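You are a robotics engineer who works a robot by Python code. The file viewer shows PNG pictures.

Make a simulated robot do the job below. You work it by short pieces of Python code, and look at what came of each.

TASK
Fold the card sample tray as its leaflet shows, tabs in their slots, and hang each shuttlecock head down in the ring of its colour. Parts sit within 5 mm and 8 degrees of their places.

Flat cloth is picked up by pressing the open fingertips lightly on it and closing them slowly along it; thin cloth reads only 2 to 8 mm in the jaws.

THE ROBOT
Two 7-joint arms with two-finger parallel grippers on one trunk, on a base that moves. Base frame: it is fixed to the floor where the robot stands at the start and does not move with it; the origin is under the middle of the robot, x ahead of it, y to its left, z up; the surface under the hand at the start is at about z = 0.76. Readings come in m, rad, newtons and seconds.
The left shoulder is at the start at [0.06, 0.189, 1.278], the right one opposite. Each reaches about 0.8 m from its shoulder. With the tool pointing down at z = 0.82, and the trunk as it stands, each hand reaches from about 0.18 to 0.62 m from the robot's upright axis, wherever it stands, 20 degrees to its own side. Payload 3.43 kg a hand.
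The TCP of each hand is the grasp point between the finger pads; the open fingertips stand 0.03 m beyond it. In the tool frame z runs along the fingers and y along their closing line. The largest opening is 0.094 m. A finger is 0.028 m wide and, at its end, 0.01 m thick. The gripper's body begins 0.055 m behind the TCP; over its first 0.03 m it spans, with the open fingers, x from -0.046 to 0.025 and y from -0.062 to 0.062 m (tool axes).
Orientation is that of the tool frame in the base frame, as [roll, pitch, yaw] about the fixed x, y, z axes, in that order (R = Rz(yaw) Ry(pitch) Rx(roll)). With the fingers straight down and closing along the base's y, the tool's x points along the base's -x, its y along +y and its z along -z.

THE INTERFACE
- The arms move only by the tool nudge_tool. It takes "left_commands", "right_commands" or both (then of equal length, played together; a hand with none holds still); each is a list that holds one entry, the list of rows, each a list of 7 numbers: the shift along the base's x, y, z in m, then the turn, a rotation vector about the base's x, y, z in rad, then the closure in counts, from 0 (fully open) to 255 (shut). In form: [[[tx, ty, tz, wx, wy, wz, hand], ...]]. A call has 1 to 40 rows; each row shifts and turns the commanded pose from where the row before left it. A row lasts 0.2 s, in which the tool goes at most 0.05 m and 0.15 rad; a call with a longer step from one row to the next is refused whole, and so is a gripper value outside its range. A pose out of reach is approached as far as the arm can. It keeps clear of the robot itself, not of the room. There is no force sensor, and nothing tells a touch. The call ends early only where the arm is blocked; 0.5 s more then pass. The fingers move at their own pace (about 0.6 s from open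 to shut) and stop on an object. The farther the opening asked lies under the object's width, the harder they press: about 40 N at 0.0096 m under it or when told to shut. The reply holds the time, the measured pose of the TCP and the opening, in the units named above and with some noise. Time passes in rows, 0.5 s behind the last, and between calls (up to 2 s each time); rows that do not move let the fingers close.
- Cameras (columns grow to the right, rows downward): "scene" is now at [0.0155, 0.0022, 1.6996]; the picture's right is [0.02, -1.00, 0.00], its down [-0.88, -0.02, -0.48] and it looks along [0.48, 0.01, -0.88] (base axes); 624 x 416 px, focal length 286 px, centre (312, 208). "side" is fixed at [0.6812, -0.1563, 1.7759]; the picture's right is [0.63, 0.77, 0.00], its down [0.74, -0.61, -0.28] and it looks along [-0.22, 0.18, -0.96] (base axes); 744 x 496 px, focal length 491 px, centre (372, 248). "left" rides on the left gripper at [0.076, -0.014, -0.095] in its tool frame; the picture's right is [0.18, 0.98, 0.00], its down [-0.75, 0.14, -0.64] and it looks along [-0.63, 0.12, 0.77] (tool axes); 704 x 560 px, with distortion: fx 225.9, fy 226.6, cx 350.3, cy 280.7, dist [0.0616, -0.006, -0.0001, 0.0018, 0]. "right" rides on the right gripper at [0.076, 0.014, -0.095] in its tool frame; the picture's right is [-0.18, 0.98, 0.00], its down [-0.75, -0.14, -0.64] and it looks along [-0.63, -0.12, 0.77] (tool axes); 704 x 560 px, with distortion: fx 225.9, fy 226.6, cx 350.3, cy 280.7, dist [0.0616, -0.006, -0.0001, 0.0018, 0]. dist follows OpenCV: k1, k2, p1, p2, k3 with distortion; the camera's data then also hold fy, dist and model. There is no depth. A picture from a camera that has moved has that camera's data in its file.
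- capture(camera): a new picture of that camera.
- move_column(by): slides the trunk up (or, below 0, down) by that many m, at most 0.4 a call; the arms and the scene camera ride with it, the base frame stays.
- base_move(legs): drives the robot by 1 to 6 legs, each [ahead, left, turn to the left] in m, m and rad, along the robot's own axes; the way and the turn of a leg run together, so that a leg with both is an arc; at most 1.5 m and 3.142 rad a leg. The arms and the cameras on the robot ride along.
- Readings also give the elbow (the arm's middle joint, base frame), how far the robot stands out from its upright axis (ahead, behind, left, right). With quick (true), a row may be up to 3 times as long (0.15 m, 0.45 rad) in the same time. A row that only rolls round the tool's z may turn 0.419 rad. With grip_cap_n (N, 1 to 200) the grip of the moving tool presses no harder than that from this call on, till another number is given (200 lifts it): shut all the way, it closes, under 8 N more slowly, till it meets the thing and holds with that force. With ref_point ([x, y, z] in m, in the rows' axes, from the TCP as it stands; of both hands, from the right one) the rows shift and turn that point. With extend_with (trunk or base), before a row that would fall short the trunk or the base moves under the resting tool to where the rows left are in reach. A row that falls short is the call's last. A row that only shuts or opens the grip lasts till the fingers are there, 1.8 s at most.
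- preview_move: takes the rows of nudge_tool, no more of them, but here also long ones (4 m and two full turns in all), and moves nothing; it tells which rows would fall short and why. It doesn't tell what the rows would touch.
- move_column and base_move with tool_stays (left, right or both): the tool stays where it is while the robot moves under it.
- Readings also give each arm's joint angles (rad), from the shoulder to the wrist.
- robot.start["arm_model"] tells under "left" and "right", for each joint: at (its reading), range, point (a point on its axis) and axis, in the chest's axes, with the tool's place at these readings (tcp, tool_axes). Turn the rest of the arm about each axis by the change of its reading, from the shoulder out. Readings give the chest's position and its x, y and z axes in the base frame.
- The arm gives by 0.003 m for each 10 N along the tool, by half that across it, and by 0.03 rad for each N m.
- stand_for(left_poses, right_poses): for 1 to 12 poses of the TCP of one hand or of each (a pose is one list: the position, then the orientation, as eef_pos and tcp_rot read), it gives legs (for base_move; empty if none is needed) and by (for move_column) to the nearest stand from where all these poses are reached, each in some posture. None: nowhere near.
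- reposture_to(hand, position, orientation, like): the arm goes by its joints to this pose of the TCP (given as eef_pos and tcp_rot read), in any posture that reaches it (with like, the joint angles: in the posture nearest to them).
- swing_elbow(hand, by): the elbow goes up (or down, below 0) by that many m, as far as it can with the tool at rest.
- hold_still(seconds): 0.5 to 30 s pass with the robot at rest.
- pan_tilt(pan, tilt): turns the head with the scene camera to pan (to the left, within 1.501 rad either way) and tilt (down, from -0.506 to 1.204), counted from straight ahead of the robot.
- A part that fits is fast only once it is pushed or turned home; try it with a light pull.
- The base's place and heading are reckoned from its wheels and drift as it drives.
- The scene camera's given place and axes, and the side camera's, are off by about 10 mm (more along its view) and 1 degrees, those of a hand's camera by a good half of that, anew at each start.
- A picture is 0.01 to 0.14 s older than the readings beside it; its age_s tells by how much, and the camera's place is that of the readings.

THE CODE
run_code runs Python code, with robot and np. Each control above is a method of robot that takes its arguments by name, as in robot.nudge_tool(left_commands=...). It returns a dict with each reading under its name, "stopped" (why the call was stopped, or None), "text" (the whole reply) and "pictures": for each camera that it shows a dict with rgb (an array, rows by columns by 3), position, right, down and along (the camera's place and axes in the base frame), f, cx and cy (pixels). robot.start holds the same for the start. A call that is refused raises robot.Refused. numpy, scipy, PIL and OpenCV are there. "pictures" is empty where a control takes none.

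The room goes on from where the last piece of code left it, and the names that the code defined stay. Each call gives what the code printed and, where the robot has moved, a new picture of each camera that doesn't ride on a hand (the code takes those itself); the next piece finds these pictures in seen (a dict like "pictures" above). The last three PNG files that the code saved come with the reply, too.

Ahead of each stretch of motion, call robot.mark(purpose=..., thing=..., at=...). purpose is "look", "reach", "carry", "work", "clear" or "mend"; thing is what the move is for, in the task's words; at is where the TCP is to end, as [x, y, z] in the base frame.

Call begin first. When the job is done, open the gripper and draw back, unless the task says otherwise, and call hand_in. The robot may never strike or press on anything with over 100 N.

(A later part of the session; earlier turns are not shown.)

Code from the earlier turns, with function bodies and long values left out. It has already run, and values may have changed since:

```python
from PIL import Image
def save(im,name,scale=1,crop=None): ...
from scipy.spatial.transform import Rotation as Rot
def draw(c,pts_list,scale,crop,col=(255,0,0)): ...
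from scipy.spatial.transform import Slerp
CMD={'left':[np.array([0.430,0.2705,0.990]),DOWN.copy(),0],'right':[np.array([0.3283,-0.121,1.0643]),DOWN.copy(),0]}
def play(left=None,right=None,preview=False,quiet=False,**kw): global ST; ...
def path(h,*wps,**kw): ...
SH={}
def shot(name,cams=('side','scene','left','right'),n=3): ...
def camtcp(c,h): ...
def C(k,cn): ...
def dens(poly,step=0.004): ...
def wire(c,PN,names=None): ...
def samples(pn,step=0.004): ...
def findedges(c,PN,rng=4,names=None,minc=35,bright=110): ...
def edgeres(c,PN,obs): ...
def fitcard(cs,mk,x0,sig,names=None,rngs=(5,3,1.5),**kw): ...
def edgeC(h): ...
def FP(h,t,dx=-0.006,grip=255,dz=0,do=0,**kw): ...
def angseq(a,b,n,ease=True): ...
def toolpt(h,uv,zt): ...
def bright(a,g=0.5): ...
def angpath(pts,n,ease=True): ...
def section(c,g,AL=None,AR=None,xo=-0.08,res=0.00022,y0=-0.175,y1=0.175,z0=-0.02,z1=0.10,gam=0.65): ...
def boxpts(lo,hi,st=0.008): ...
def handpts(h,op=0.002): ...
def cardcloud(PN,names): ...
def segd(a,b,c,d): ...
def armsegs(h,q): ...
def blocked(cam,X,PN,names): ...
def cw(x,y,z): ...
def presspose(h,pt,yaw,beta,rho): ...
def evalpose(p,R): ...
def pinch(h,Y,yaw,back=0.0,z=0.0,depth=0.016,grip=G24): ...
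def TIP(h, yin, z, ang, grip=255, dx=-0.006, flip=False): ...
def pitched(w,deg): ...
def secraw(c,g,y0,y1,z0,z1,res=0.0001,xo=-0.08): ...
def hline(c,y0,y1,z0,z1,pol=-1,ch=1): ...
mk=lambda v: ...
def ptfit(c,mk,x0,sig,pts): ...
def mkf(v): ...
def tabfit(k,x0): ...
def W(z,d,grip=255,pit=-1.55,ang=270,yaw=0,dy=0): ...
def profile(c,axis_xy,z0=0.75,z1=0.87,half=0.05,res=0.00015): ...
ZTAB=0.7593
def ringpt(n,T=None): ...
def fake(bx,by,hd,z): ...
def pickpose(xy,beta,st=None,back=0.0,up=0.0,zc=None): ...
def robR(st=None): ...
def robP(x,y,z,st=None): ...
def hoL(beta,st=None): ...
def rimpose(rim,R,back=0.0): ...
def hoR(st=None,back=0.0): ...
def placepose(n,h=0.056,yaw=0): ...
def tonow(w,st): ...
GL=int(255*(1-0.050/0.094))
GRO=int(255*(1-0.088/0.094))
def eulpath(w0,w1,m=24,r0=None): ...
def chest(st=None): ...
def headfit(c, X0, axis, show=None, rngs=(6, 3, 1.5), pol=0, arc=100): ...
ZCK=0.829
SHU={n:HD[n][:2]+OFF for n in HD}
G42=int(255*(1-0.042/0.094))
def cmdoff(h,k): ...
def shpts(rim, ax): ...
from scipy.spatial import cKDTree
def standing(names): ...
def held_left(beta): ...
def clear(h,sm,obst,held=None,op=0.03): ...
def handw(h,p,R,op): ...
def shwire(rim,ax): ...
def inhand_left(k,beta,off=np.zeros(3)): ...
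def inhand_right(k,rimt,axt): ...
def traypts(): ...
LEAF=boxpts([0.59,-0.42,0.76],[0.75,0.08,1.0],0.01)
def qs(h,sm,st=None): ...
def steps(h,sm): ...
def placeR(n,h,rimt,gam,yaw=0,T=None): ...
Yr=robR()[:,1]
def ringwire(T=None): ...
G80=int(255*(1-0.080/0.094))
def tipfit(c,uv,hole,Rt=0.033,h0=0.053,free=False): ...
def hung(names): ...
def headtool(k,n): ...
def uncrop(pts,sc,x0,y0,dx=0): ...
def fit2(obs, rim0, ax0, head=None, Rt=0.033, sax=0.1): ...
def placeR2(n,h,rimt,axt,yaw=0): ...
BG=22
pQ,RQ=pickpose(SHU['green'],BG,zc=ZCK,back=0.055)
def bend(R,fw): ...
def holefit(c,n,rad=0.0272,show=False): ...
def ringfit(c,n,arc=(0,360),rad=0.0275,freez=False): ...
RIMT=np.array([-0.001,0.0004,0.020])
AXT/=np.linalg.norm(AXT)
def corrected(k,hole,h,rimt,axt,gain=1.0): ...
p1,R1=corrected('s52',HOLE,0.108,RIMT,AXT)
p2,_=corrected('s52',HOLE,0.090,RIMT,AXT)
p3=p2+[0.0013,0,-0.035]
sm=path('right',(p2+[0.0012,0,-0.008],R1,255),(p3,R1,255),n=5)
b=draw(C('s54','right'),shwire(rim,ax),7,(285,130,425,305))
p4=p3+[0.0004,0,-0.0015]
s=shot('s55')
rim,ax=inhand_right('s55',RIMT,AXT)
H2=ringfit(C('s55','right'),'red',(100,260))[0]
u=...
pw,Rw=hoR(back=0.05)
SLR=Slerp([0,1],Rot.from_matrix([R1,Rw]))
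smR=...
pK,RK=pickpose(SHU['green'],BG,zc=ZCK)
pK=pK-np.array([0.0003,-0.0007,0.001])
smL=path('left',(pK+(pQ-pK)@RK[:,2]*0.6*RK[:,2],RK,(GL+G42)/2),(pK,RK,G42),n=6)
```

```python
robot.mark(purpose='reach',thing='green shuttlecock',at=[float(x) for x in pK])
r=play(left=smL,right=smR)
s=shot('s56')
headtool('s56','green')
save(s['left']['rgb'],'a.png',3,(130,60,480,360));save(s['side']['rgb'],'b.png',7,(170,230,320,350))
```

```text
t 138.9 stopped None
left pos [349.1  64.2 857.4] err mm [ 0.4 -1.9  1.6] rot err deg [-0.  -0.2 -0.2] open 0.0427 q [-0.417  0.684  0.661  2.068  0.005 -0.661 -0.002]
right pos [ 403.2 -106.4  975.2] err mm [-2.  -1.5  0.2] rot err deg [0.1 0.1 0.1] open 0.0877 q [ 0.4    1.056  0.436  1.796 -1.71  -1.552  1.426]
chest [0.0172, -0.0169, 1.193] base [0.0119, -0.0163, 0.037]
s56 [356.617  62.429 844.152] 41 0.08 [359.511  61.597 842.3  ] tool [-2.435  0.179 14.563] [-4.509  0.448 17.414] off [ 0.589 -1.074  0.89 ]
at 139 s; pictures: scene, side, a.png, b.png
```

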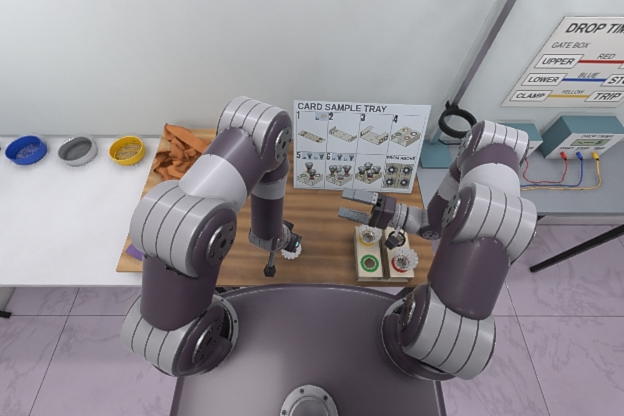

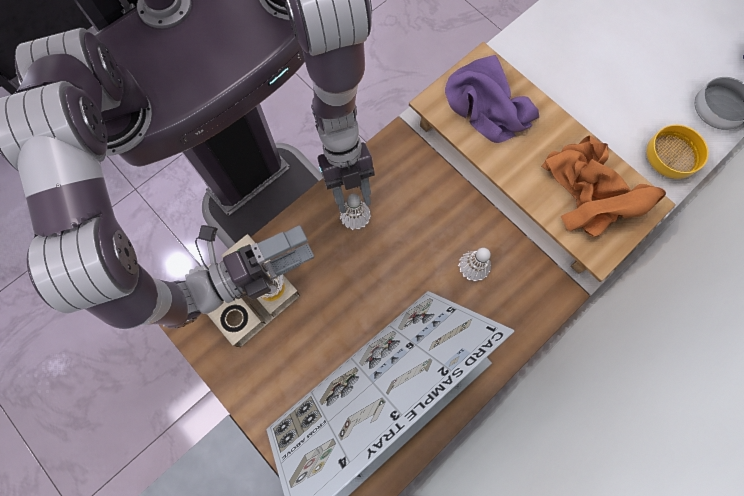

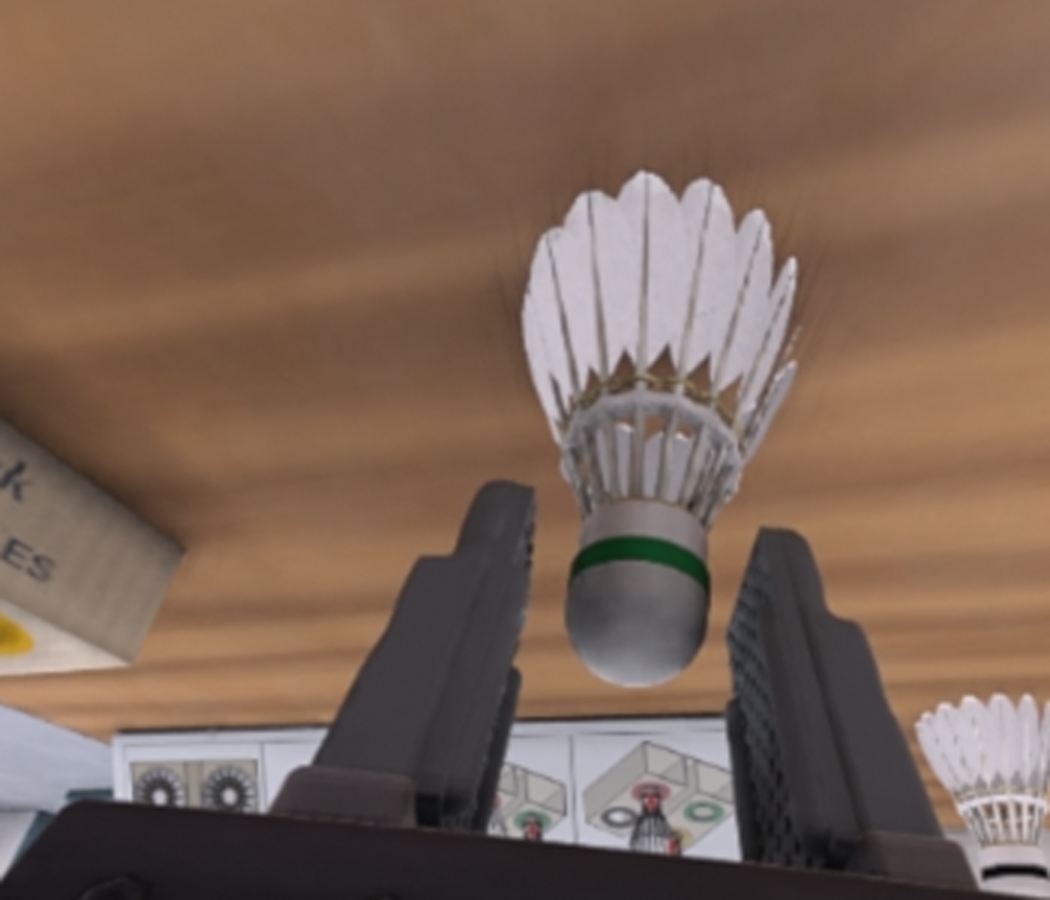

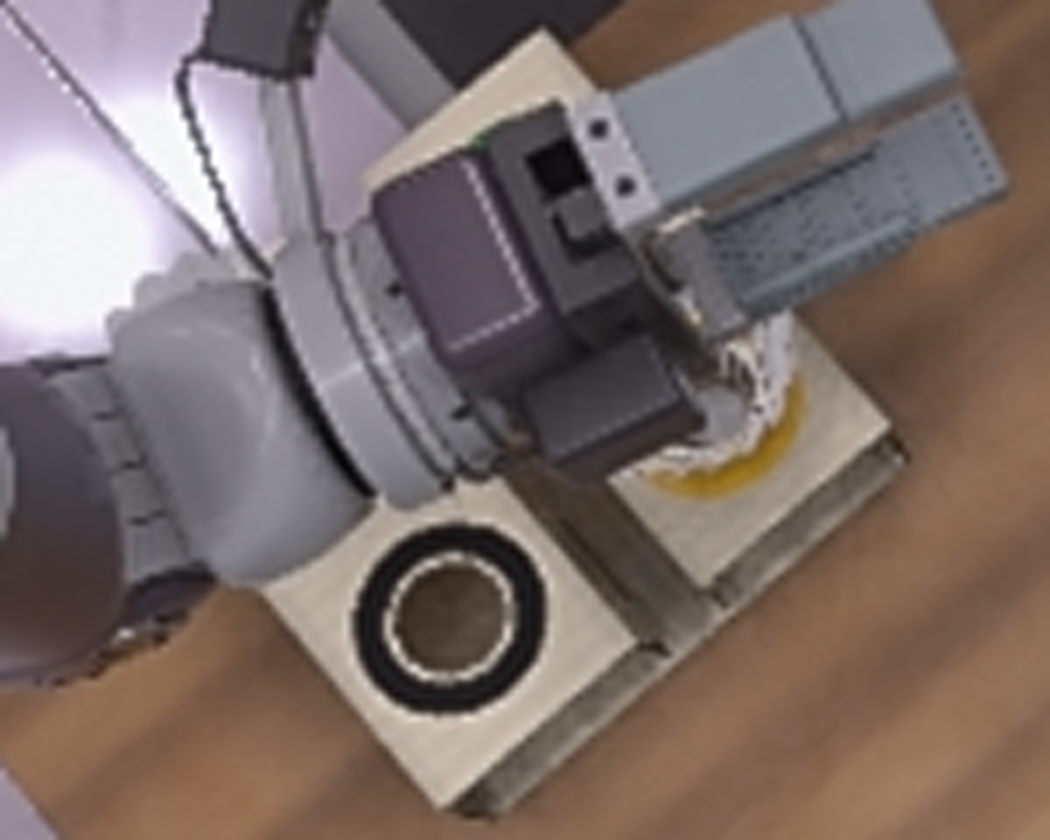

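```python
r=play(left=[(pK,RK,255)],grip_cap_n=10)
pH,RH=hoL(BG)
smC=path('left',(pK+[0,0,0.035],RK,255),(pH,RH,255),w=0.125,v=0.03,round_=1)
print(len(smC),steps('left',smC),[round(x[2]) for x in smC[:3]]);print(qs('left',smC)[::2])
print(clear('left',smC,np.vstack([traypts(),hung(['yellow','red'])]),held_left(BG)))
print(clear('left',smC,handw('right',*CMD['right'][:2],0.088),held_left(BG)))
print([round(float((np.vstack([held_left(BG),*handpts('left',0.027)])@R.T+p)[:,2].min()-ZTAB)*1000) for p,R,g in smC])
play(left=smC,preview=True)
```

```text
t 140.3 stopped None
left pos [349.5  64.2 857.4] err mm [ 0.8 -1.9  1.6] rot err deg [ 0.2  0.  -0.2] open 0.0276 q [-0.417  0.684  0.658  2.065  0.007 -0.648 -0.003]
right pos [ 402.8 -106.5  975.2] err mm [-2.4 -1.6  0.2] rot err deg [0.1 0.1 0.1] open 0.0877 q [ 0.401  1.056  0.436  1.798 -1.709 -1.552  1.426]
chest [0.0167, -0.0168, 1.193] base [0.0119, -0.0163, 0.037]
17 (np.float64(0.015), np.float64(0.116)) [255, 255, 255]
[[-0.41  0.65  0.65  2.09 -0.   -0.63  0.  ]
 [-0.33  0.58  0.61  2.17 -0.19 -0.61  0.14]
 [-0.16  0.61  0.55  2.2  -0.58 -0.7   0.43]
 [-0.02  0.68  0.49  2.19 -0.89 -0.83  0.65]
 [ 0.1   0.76  0.46  2.16 -1.13 -0.97  0.84]
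 [ 0.18  0.84  0.44  2.11 -1.28 -1.14  0.98]
 [ 0.23  0.94  0.43  2.05 -1.38 -1.31  1.11]
 [ 0.24  1.04  0.42  1.98 -1.43 -1.51  1.21]
 [ 0.24  1.09  0.42  1.94 -1.43 -1.61  1.26]]
[165. 165. 156. 146. 136. 129. 125. 117. 113. 112. 116. 123. 124. 121. 122. 126. 128.]
[110. 110. 113. 110. 107. 103.  89.  72.  56.  42.  33.  31.  37.  43.  38.  34.  34.]
[11, 27, 36, 41, 46, 53, 61, 70, 80, 92, 105, 118, 133, 148, 158, 159, 161]
PREVIEW 17 every row is in reach
at 140 s; pictures: scene, side
```

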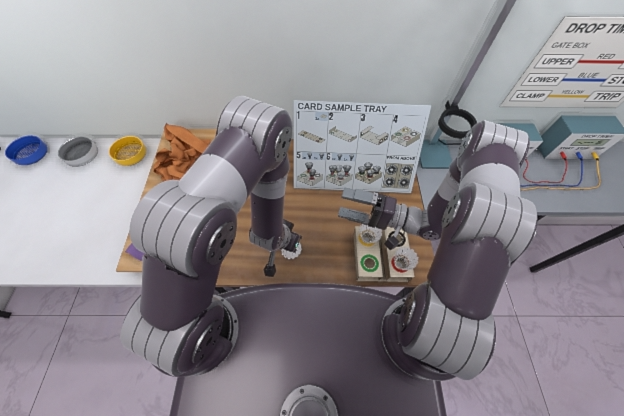

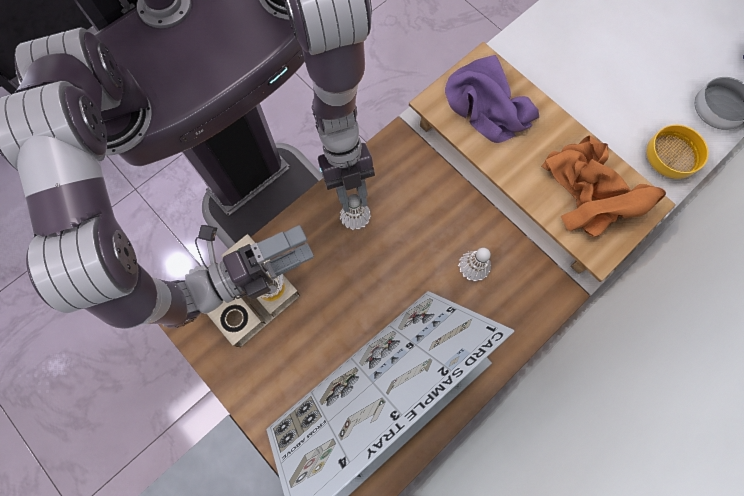

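```python
robot.mark(purpose='carry',thing='green shuttlecock',at=[float(x) for x in pH])
r=play(left=smC)
s=shot('s57',n=4)
rim,ax=inhand_left('s57',BG);print(rim,ax,cmdoff('right','s57'))
a=draw(C('s57','left'),shwire(rim,ax),5,(270,90,440,310));b=draw(C('s57','right'),shwire(rim,ax),7,(280,110,410,260))
b=np.vstack([b,np.zeros((a.shape[0]-b.shape[0],b.shape[1],3),np.uint8)])
Image.fromarray(np.hstack([a,b])).save('a.png')
```

```text
t 144.1 stopped None
left pos [392.6  55.1 974.7] err mm [-0.1 -1.8 -0.3] rot err deg [ 0.4 -0.2  0.1] open 0.0275 q [ 0.236  1.051  0.476  1.927 -1.426 -1.614  1.257]
right pos [ 403.  -106.   975.2] err mm [-2.2 -1.1  0.2] rot err deg [0.  0.1 0.1] open 0.0877 q [ 0.401  1.056  0.436  1.798 -1.709 -1.552  1.424]
chest [0.0173, -0.0181, 1.1933] base [0.0119, -0.0163, 0.037]
[ 0.408 -0.041  0.973] [ 0.045 -0.999 -0.006] [-0.001 -0.001  0.001]
at 144 s; pictures: scene, side, a.png
```

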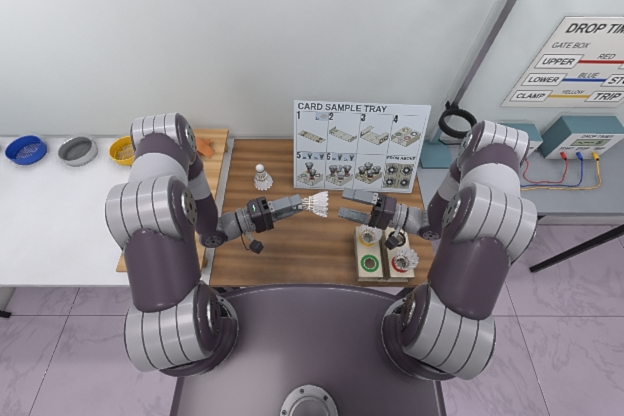

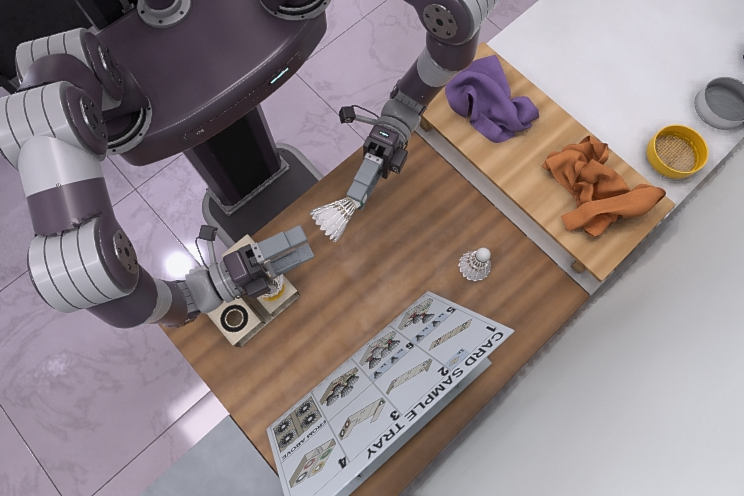

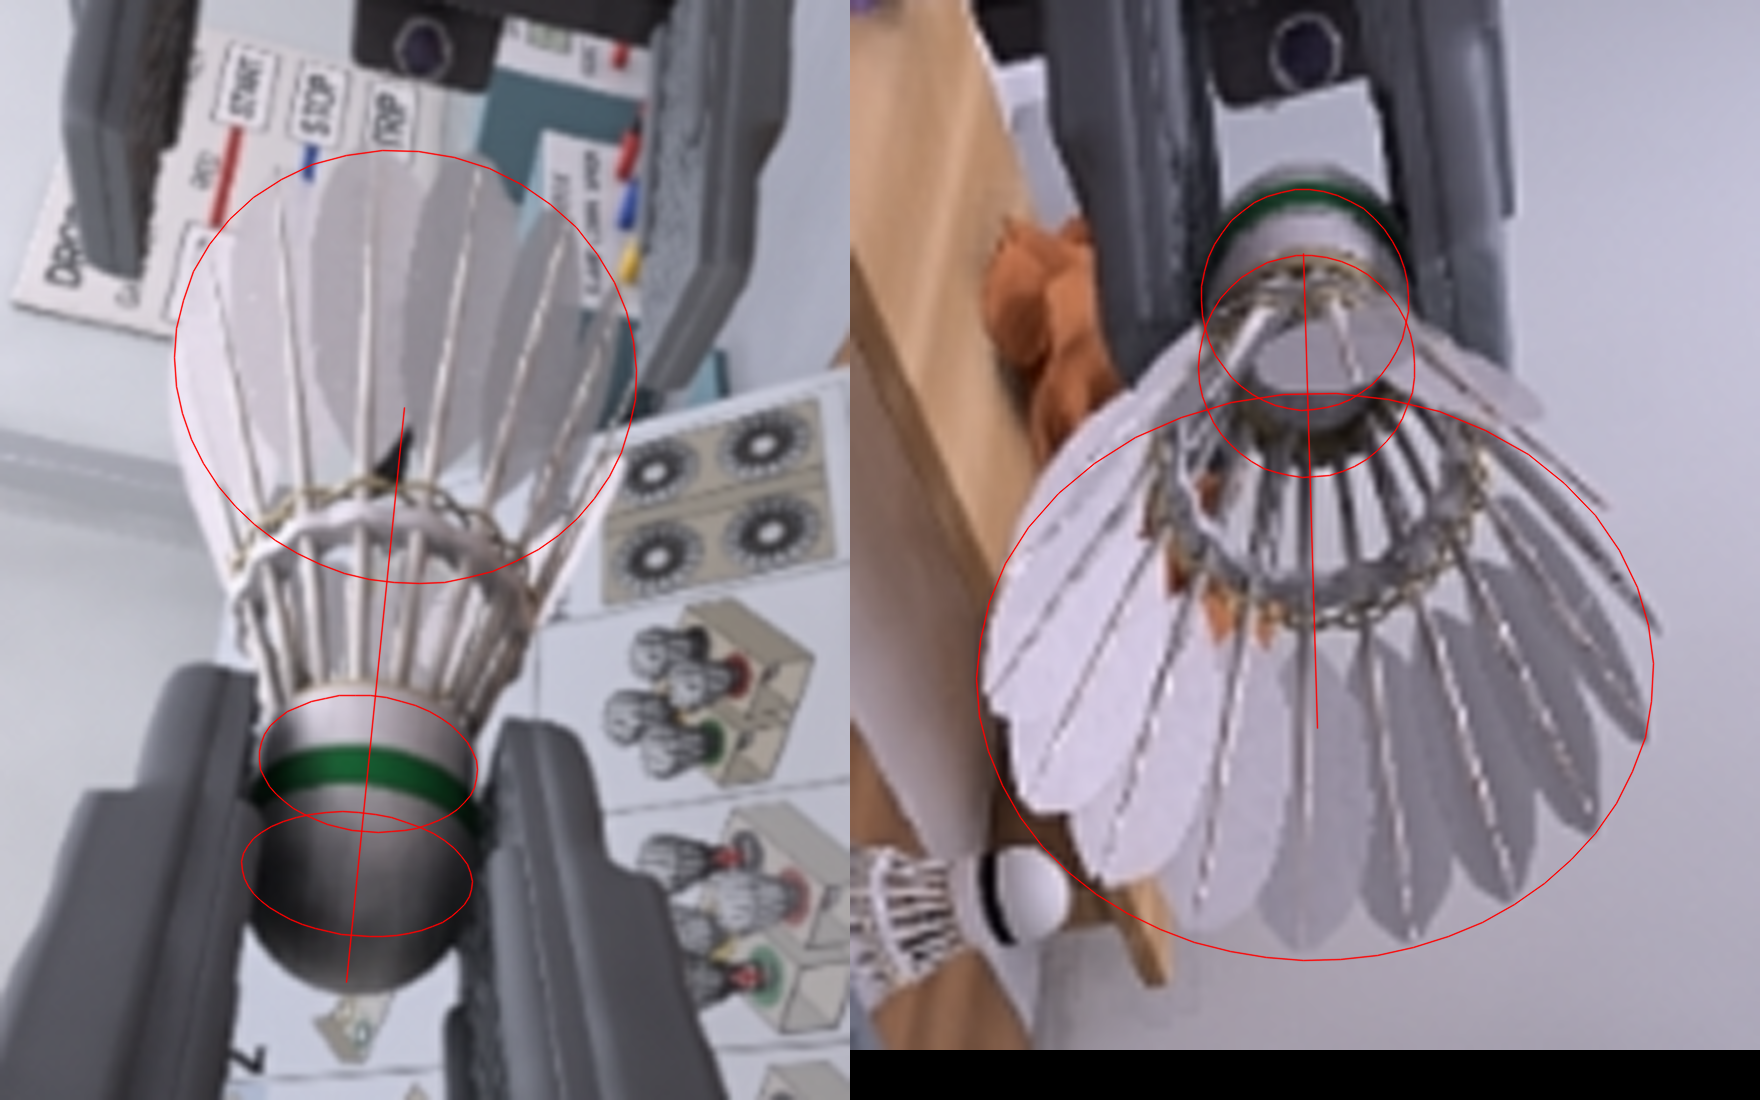

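```python
rim=rim+[-0.0008,0.0005,0.0004]
_,RR=hoR()
pR,RR=rimpose(rim-cmdoff('right','s57')*0.7,RR)
sm=path('right',(pR,RR,GRO),n=5)
robot.mark(purpose='reach',thing='green shuttlecock',at=[float(x) for x in pR])
r=play(right=sm)
s=shot('s58',cams=('left','right'))
tp,tR=camtcp(SH['s58']['right'],'right');print('rim in right tool',tR.T@(rim-tp)*1000,tR.T@ax)
a=draw(C('s58','left'),shwire(rim,ax),3,(230,50,480,350));b=draw(C('s58','right'),shwire(rim,ax),3,(230,90,480,390))
Image.fromarray(np.hstack([a,b])).save('a.png')
```

```text
t 145.4 stopped None
left pos [392.5  55.3 974.5] err mm [-0.2 -1.6 -0.5] rot err deg [ 0.3 -0.2  0.2] open 0.0275 q [ 0.236  1.051  0.476  1.929 -1.426 -1.616  1.255]
right pos [403.3 -58.2 972.4] err mm [-0.5 -1.3 -0.6] rot err deg [0.1 0.1 0.1] open 0.0877 q [ 0.236  1.051  0.464  1.822 -1.546 -1.578  1.375]
chest [0.0174, -0.0177, 1.1933] base [0.0119, -0.0163, 0.037]
rim in right tool [ 0.524  1.086 16.889] [-0.263 -0.003 -0.965]
at 145 s; pictures: scene, side, a.png
```

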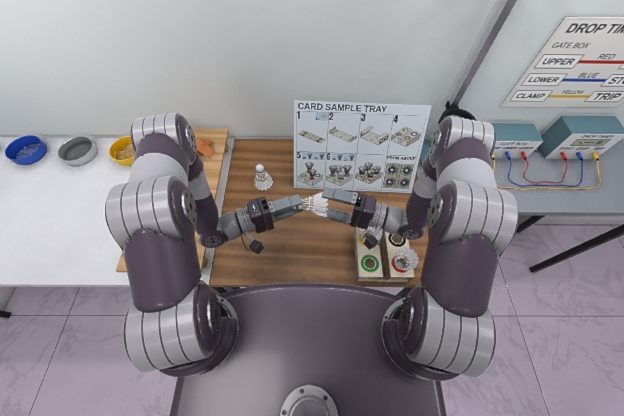

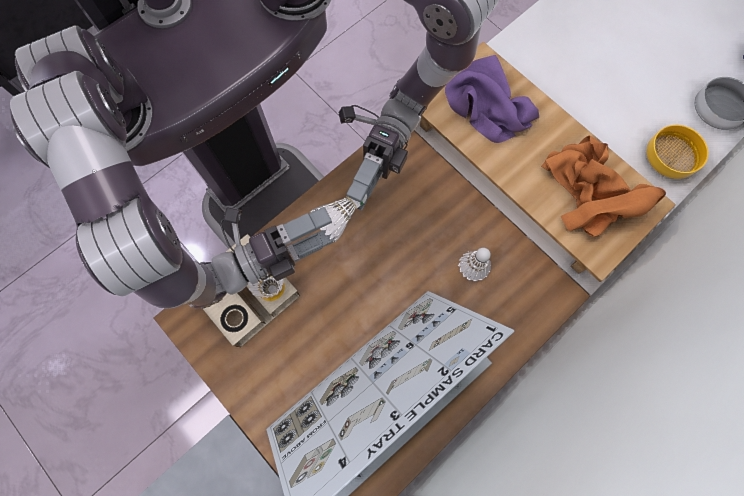

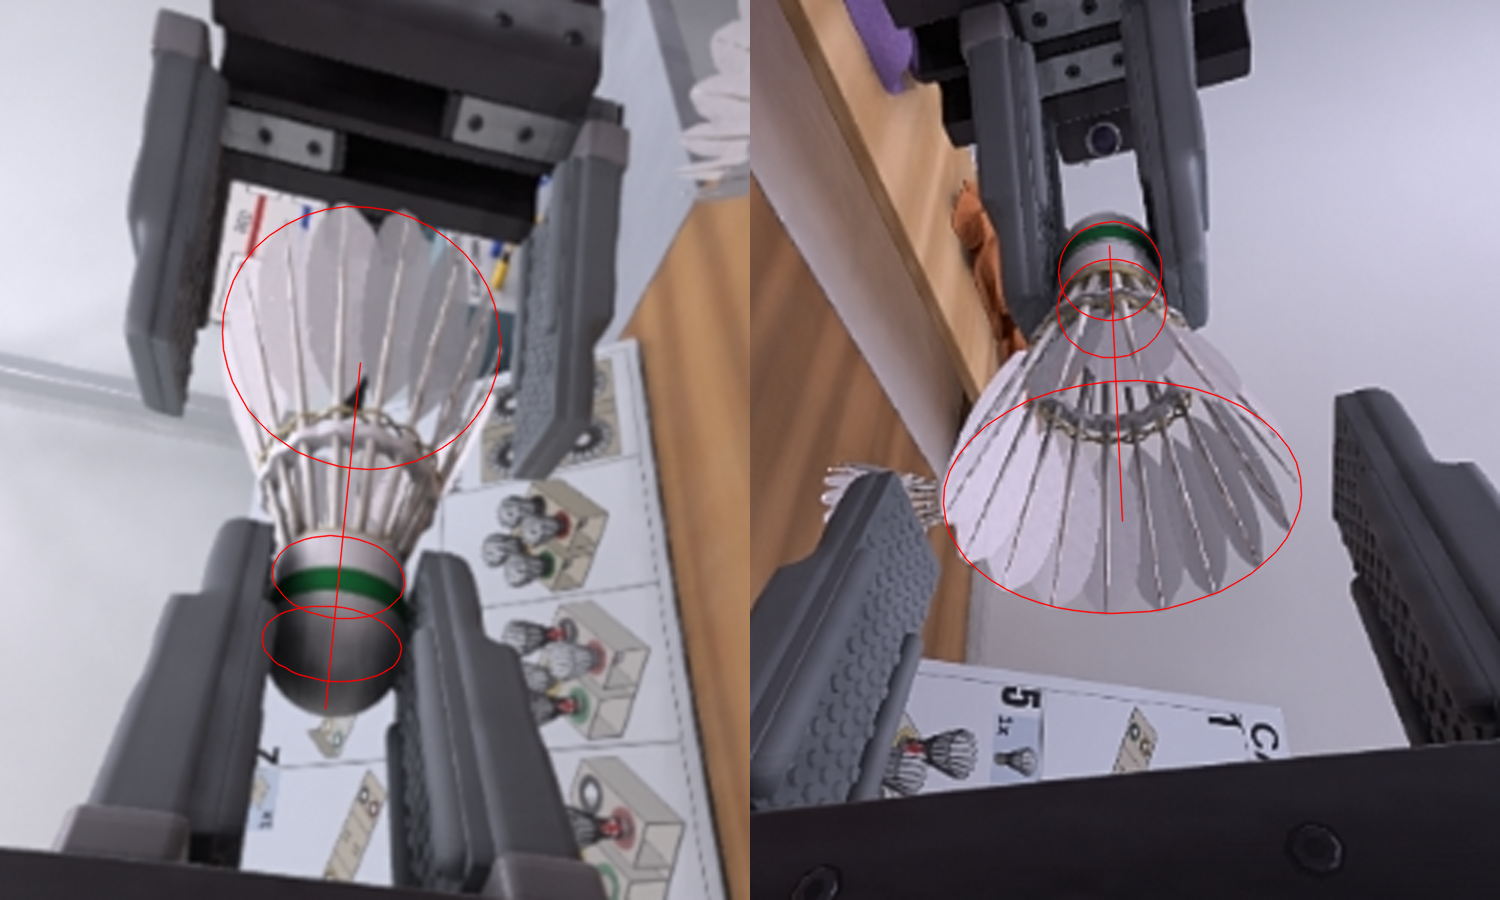

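```python
r=play(right=[(pR,RR,255)],grip_cap_n=4)
if 0.064<r['right_opening']<0.072:
    robot.mark(purpose='clear',thing='green shuttlecock',at=[float(x) for x in pH])
    r=play(left=[(pH,RH,GL)])
s=shot('s59',cams=('left','right'),n=4)
RIMT=np.array([0.001,0.0004,0.0178]);AXT=np.array([-0.275,0,-0.9615])
rim,ax=inhand_right('s59',RIMT,AXT)
a=draw(C('s59','left'),shwire(rim,ax),5,(270,80,440,320));b=draw(C('s59','right'),shwire(rim,ax),7,(280,145,425,315))
b=np.vstack([b,np.zeros((a.shape[0]-b.shape[0],b.shape[1],3),np.uint8)])
Image.fromarray(np.hstack([a,b])).save('a.png')
XL,n_,e=headfit(C('s59','left'),rim-ax*0.083,ax,arc=95,rngs=(5,2,1.5));tp,tR=camtcp(SH['s59']['right'],'right');print(XL,n_,e,tR.T@(XL-tp)*1000,(RIMT-AXT*0.083)*1000)
```

```text
t 147.2 stopped None
left pos [391.9  54.7 973.8] err mm [-0.8 -2.2 -1.2] rot err deg [ 0.3 -0.   0.2] open 0.0275 q [ 0.236  1.052  0.476  1.927 -1.426 -1.614  1.255]
right pos [402.7 -57.  973.8] err mm [-1.1 -0.1  0.8] rot err deg [ 0.3 -0.  -0.1] open 0.0683 q [ 0.237  1.054  0.466  1.819 -1.546 -1.58   1.375]
chest [0.0174, -0.0178, 1.1933] base [0.0119, -0.0163, 0.037]
t 147.8 stopped None
left pos [391.9  56.7 974.9] err mm [-0.8 -0.2 -0.1] rot err deg [-0.1  0.1  0.1] open 0.0504 q [ 0.236  1.054  0.476  1.925 -1.428 -1.62   1.258]
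right pos [402.6 -57.  973.7] err mm [-1.2 -0.1  0.7] rot err deg [ 0.2  0.1 -0.1] open 0.0683 q [ 0.237  1.052  0.466  1.819 -1.546 -1.578  1.374]
chest [0.0174, -0.0179, 1.1933] base [0.0119, -0.0163, 0.037]
[0.401 0.044 0.973] 41 0.014229453015801238 [24.688 -0.539 97.293] [23.825  0.4   97.605]
at 148 s; pictures: scene, side, a.png
```

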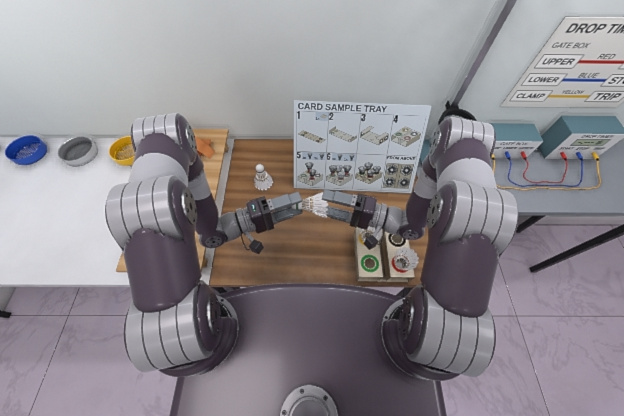

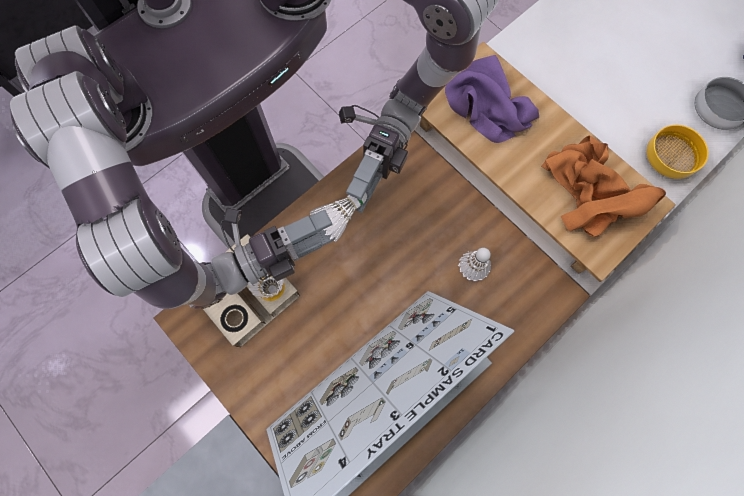

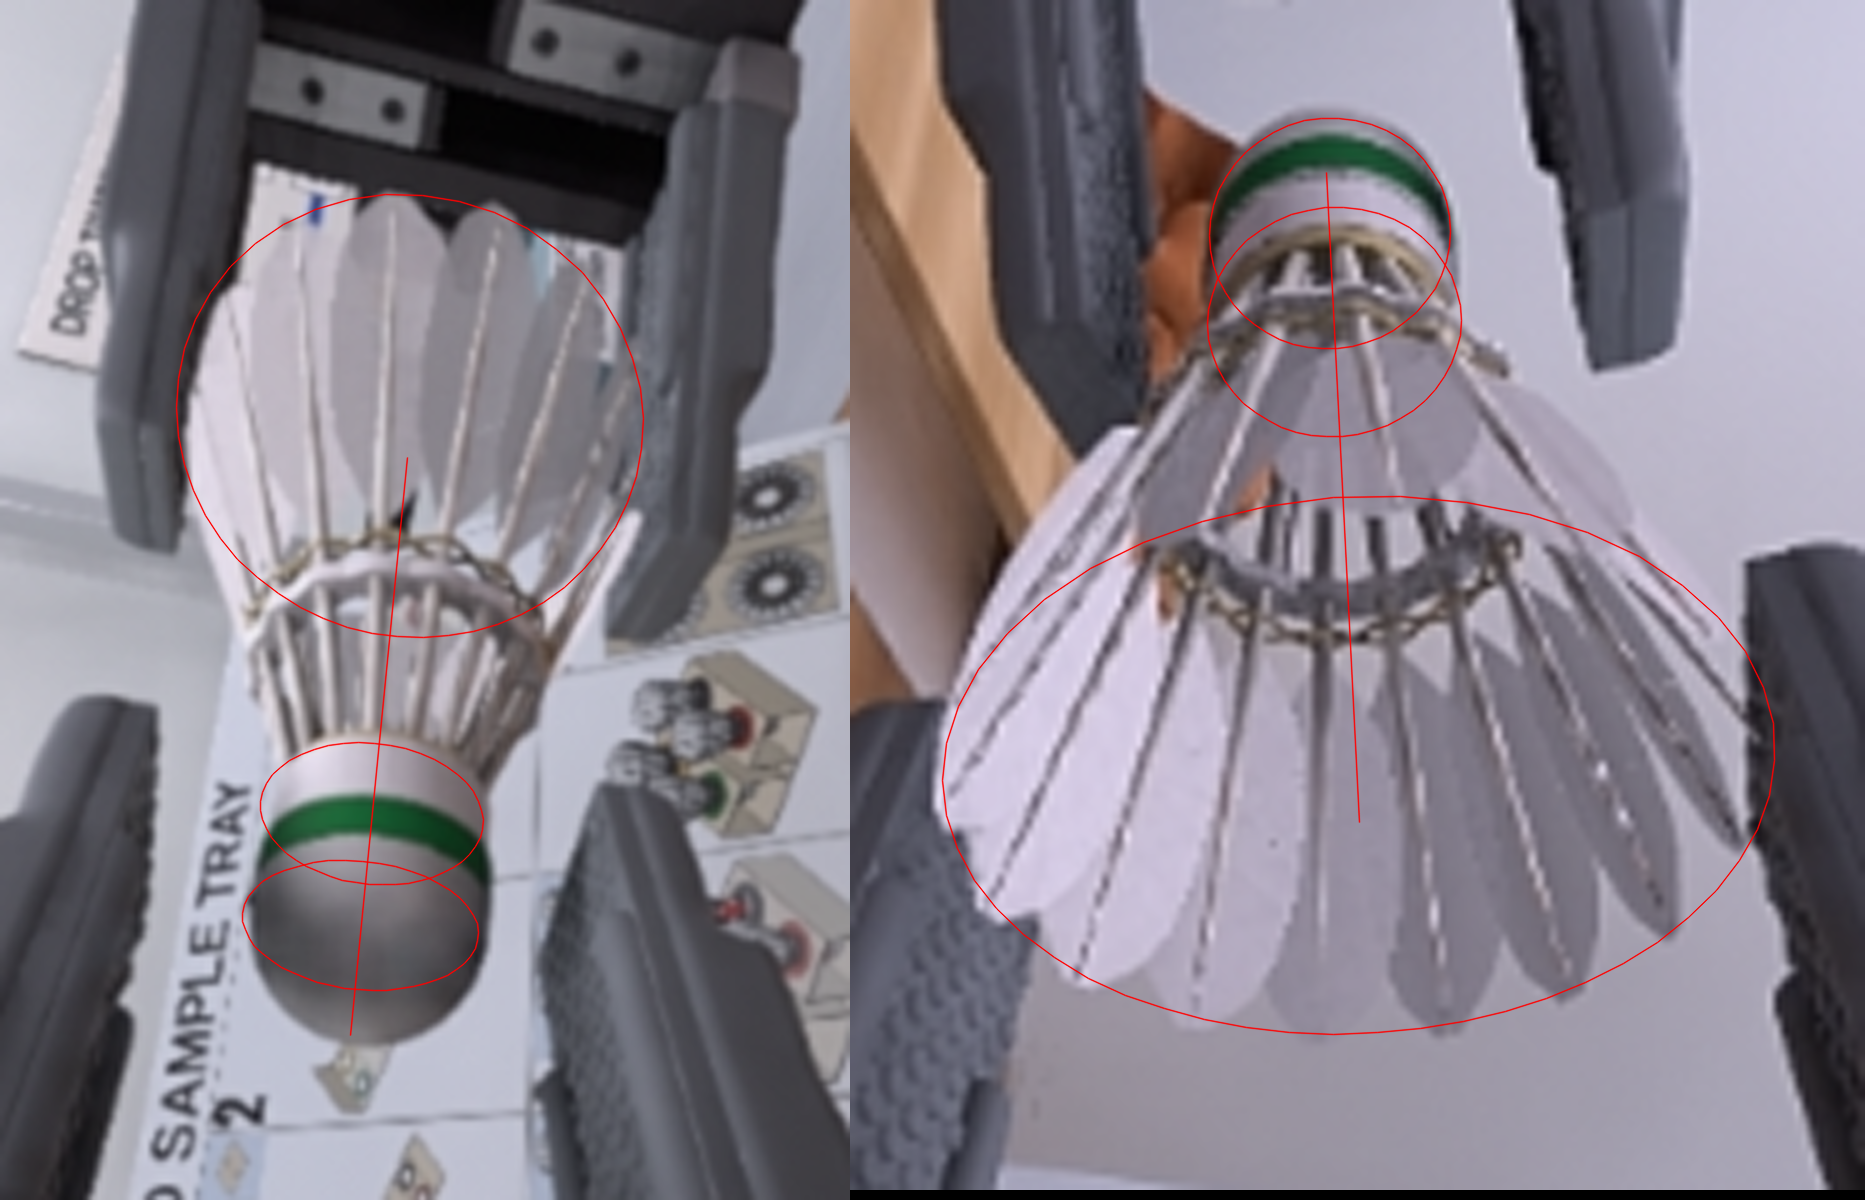

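```python
RIMT=np.array([0.0005,0,0.0172]);AXT=np.array([-0.287,0,-0.958]);AXT/=np.linalg.norm(AXT);HR=shpts(RIMT,AXT)
pP,RP=placeR2('green',0.115,RIMT,AXT);pP=pP+[-0.0003,0.001,0];print(pP)
SLR=Slerp([0,1],Rot.from_matrix([RR,RP]))
smR=path('right',(pR-Yr*0.02,RR,255),(np.array([0.335,-0.135,0.985]),SLR(0.6).as_matrix(),255),(pP+[0,0.002,0.02],SLR(0.97).as_matrix(),255),(pP,RP,255),n=18,round_=1)
print(steps('right',smR));print(qs('right',smR)[::2])
print('R vs tray',clear('right',smR,np.vstack([traypts(),hung(['yellow','red'])]),HR,op=0.068))
pQ,RQ=pickpose(SHU['black'],35,zc=ZCK,back=0.055)
smL=path('left',(pH+Yr*0.03,RH,GL),(pQ-RQ[:,2]*0.035,RQ,GL),(pQ,RQ,GL),n=18,round_=1)
print(pQ,steps('left',smL));print(qs('left',smL)[::2])
print('L vs black',clear('left',smL,standing(['black']),op=0.05));print('L vs leaflet',clear('left',smL,LEAF,op=0.05))
print('held vs left',[round(cKDTree(handw('left',a[0],a[1],0.05)).query(HR@b[1].T+b[0])[0].min()*1000) for a,b in zip(smL[:8],smR)])
play(left=smL,right=smR,preview=True)
```

```text
[ 0.303 -0.18   0.943]
(np.float64(0.012), np.float64(0.101))
[[ 0.27  1.06  0.46  1.81 -1.58 -1.57  1.38]
 [ 0.33  0.95  0.47  1.91 -1.61 -1.41  1.35]
 [ 0.36  0.79  0.48  2.04 -1.59 -1.22  1.28]
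 [ 0.36  0.64  0.49  2.17 -1.52 -1.04  1.21]
 [ 0.33  0.49  0.5   2.28 -1.42 -0.86  1.13]
 [ 0.28  0.35  0.54  2.36 -1.26 -0.69  1.02]
 [ 0.19  0.2   0.64  2.37 -1.01 -0.53  0.85]
 [ 0.07 -0.    0.85  2.31 -0.65 -0.36  0.59]
 [-0.07 -0.13  1.04  2.22 -0.04 -0.29  0.1 ]]
R vs tray [54. 58. 64. 68. 69. 68. 69. 70. 69. 71. 70. 58. 46. 37. 33. 31. 30. 18.]
[0.563 0.186 0.899] (np.float64(0.017), np.float64(0.11))
[[ 0.3   1.06  0.46  1.9  -1.49 -1.59  1.28]
 [ 0.36  1.    0.44  1.92 -1.5  -1.46  1.29]
 [ 0.35  0.91  0.41  1.95 -1.43 -1.28  1.25]
 [ 0.31  0.83  0.39  1.97 -1.33 -1.09  1.2 ]
 [ 0.25  0.76  0.37  1.98 -1.21 -0.91  1.12]
 [ 0.18  0.71  0.38  1.95 -1.03 -0.72  0.99]
 [ 0.11  0.68  0.41  1.89 -0.78 -0.54  0.76]
 [ 0.03  0.67  0.46  1.8  -0.35 -0.4   0.35]
 [-0.02  0.76  0.45  1.69 -0.   -0.37  0.  ]]
L vs black [223. 218. 212. 199. 186. 172. 157. 143. 130. 118. 107.  98.  90.  84.  77.  69.  54.  41.]
L vs leaflet [173. 169. 160. 150. 140. 129. 119. 108.  98.  89.  81.  74.  69.  68.  68.  68.  65.  62.]
held vs left [14, 28, 47, 66, 86, 107, 129, 153]
PREVIEW 18 right hand would fall short: row 15, 16, 17, 18 (row 15: the arm would meet the robot's body; short by 0.01 m and 0.105 rad; the last pose is in reach with the trunk moved by 0.05 m; with extend_with the robot looks for a place from which the rows are in reach)
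at 148 s; pictures: scene, side
```

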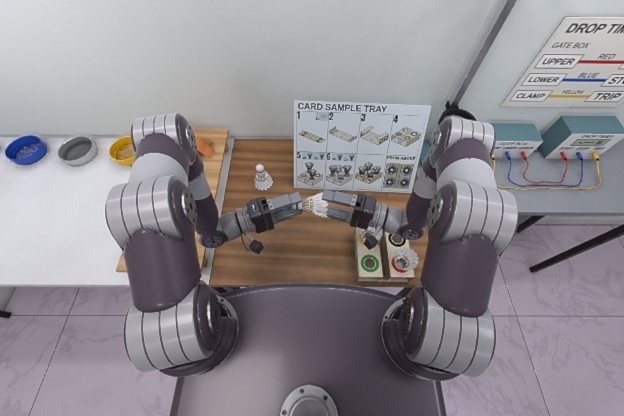

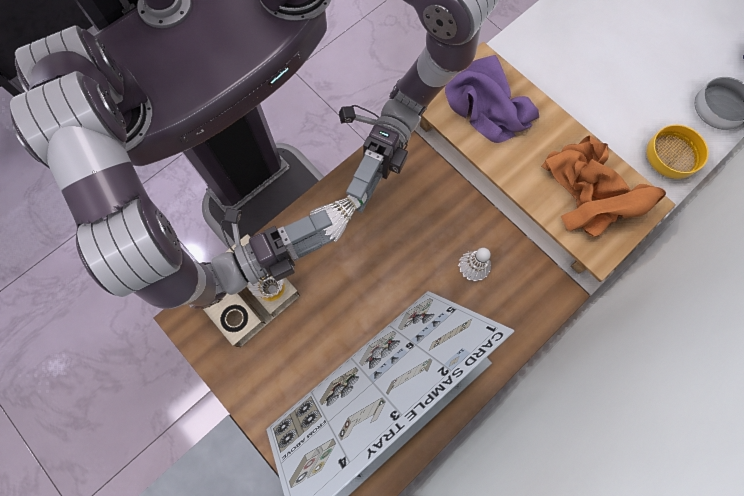

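```python
def planG(yaw):
    pP,RP=placeR2('green',0.115,RIMT,AXT,yaw=yaw);pP=pP+[-0.0003,0.001,0]
    SLR=Slerp([0,1],Rot.from_matrix([RR,RP]))
    smR=path('right',(pR-Yr*0.02,RR,255),(np.array([0.335,-0.135,0.985]),SLR(0.6).as_matrix(),255),(pP+[0,0.002,0.02],SLR(0.97).as_matrix(),255),(pP,RP,255),n=18,round_=1)
    return pP,RP,smR
for yaw in (0.4,0.7,0.9):
    pP,RP,smR=planG(yaw)
    dn=[(pP-[0,0,d],RP,255) for d in (0.02,0.04,0.06,0.04,0.02)]
    print(yaw,steps('right',smR),qs('right',smR+dn)[[14,17,20]])
    print(clear('right',smR,np.vstack([traypts(),hung(['yellow','red'])]),HR,op=0.068),clear('right',dn,hung(['yellow','red']),op=0.08))
    play(left=smL,right=smR+dn,preview=True)
```

```text
0.4 (np.float64(0.012), np.float64(0.104)) [[ 0.18  0.05  0.82  2.28 -1.09 -0.38  0.57]
 [ 0.06 -0.29  1.28  2.06 -0.7  -0.2   0.23]
 [ 0.06 -0.26  1.61  1.75 -0.54 -0.26  0.07]]
[54. 57. 63. 67. 68. 67. 68. 70. 69. 69. 70. 62. 51. 41. 36. 33. 30. 18.] [28. 12.  8. 12. 28.]
PREVIEW 23 right hand would fall short: row 16, 17, 18, 19, 20, 21, 22 (row 16: the arm would meet the robot's body; short by 0.008 m and 0.087 rad; the last pose is in reach with the trunk moved by 0.05 m; with extend_with the robot looks for a place from which the rows are in reach)
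0.7 (np.float64(0.012), np.float64(0.108)) [[ 0.23  0.12  0.76  2.25 -1.41 -0.4   0.57]
 [ 0.15 -0.21  1.21  2.05 -1.16 -0.24  0.31]
 [ 0.15 -0.21  1.58  1.72 -1.03 -0.26  0.17]]
[54. 57. 62. 66. 67. 66. 67. 69. 68. 69. 69. 65. 54. 44. 39. 34. 30. 18.] [34. 17. 12. 17. 34.]
PREVIEW 23 every row is in reach
0.9 (np.float64(0.012), np.float64(0.113)) [[ 0.25  0.17  0.7   2.24 -1.61 -0.42  0.57]
 [ 0.18 -0.13  1.14  2.05 -1.37 -0.26  0.29]
 [ 0.18 -0.12  1.5   1.72 -1.24 -0.27  0.15]]
[54. 57. 61. 66. 67. 66. 67. 69. 69. 69. 69. 68. 56. 46. 40. 35. 31. 18.] [32. 13.  4. 13. 32.]
PREVIEW 23 every row is in reach
at 148 s; pictures: scene, side
```

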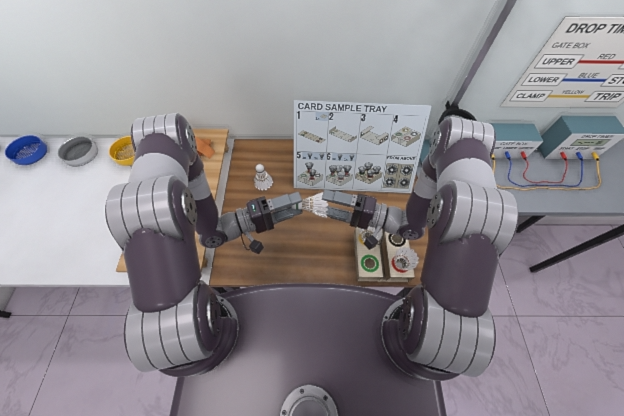

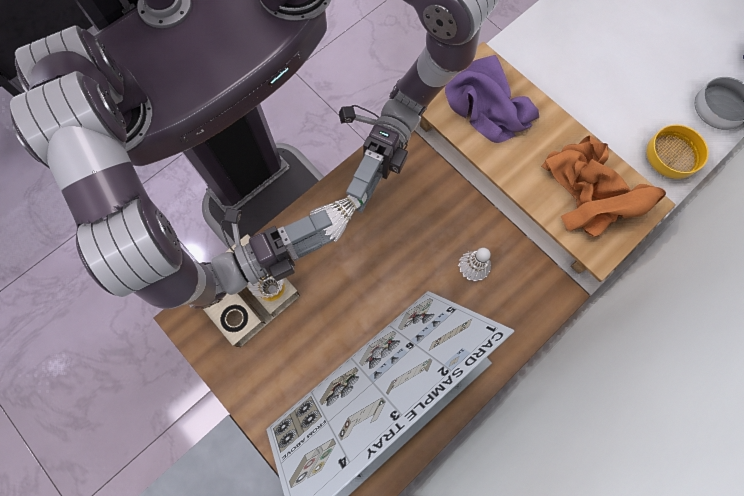

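```python
for yaw,dx in ((0.7,-0.005),(0.7,-0.01),(0.6,0),(0.76,-0.005)):
    pP,RP,smR=planG(yaw)
    dn=[(pP-[-dx,0,d],RP,255) for d in (0,0.02,0.04,0.06,0.04,0.02)]
    print(yaw,dx,clear('right',[(pP-[0,0,0.06],RP,0)],hung(['yellow','red']),op=0.078));play(left=smL,right=smR+dn,preview=True)
```

```text
0.7 -0.005 [12.]
PREVIEW 24 every row is in reach
0.7 -0.01 [12.]
PREVIEW 24 every row is in reach
0.6 0 [12.]
PREVIEW 24 every row is in reach
0.76 -0.005 [9.]
PREVIEW 24 every row is in reach
at 148 s; pictures: scene, side
```

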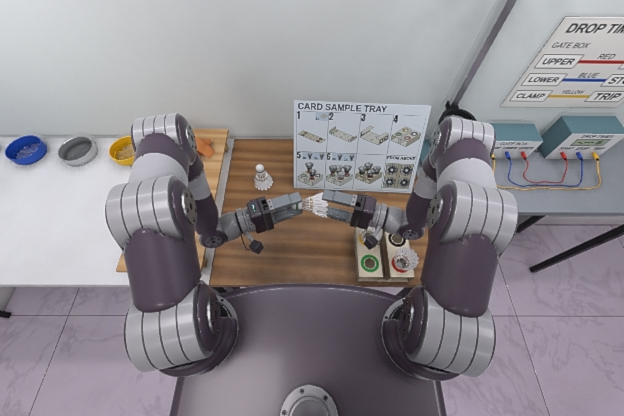

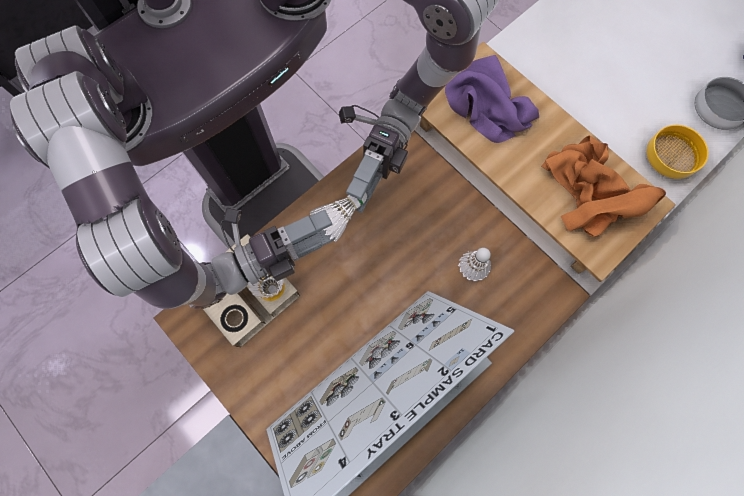

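```python
pP,RP,smR=planG(0.66)
robot.mark(purpose='carry',thing='green shuttlecock',at=[float(x) for x in pP])
r=play(left=smL,right=smR)
s=shot('s60')
c=C('s60','right')
rim,ax=inhand_right('s60',RIMT,AXT);HOLE,rr,k,e=ringfit(c,'green',(100,340));print((HOLE-ringpt('green'))*1000,rr,k,e)
print((rim-HOLE)*1000,(rim-ax*0.083-HOLE)*1000,ax,cmdoff('right','s60')*1000)
b=draw(c,shwire(rim,ax)+ringwire(),4,(150,60,520,330))
Image.fromarray(b).save('a.png');save(s['left']['rgb'],'c.png',1.5)
```

```text
t 151.9 stopped None
left pos [562.6 183.3 899.3] err mm [ 0.  -2.2  0.7] rot err deg [ 0.2  0.2 -0.1] open 0.0504 q [-0.024  0.761  0.518  1.592  0.014 -0.342 -0.01 ]
right pos [ 302.7 -182.   941.7] err mm [-1.1  0.5 -1.2] rot err deg [-0.1 -0.  -0. ] open 0.0683 q [ 0.145 -0.171  1.152  2.105 -0.965 -0.257  0.15 ]
chest [0.017, -0.0179, 1.1913] base [0.0119, -0.0163, 0.037]
[-0.296  1.967  0.   ] 0.027246182697142515 60 0.053356967640024594
[ -1.862  -0.915 114.203] [-1.709 -0.981 31.203] [-0.002  0.001  1.   ] [-1.888  0.064 -0.801]
at 152 s; pictures: scene, side, a.png, c.png
```

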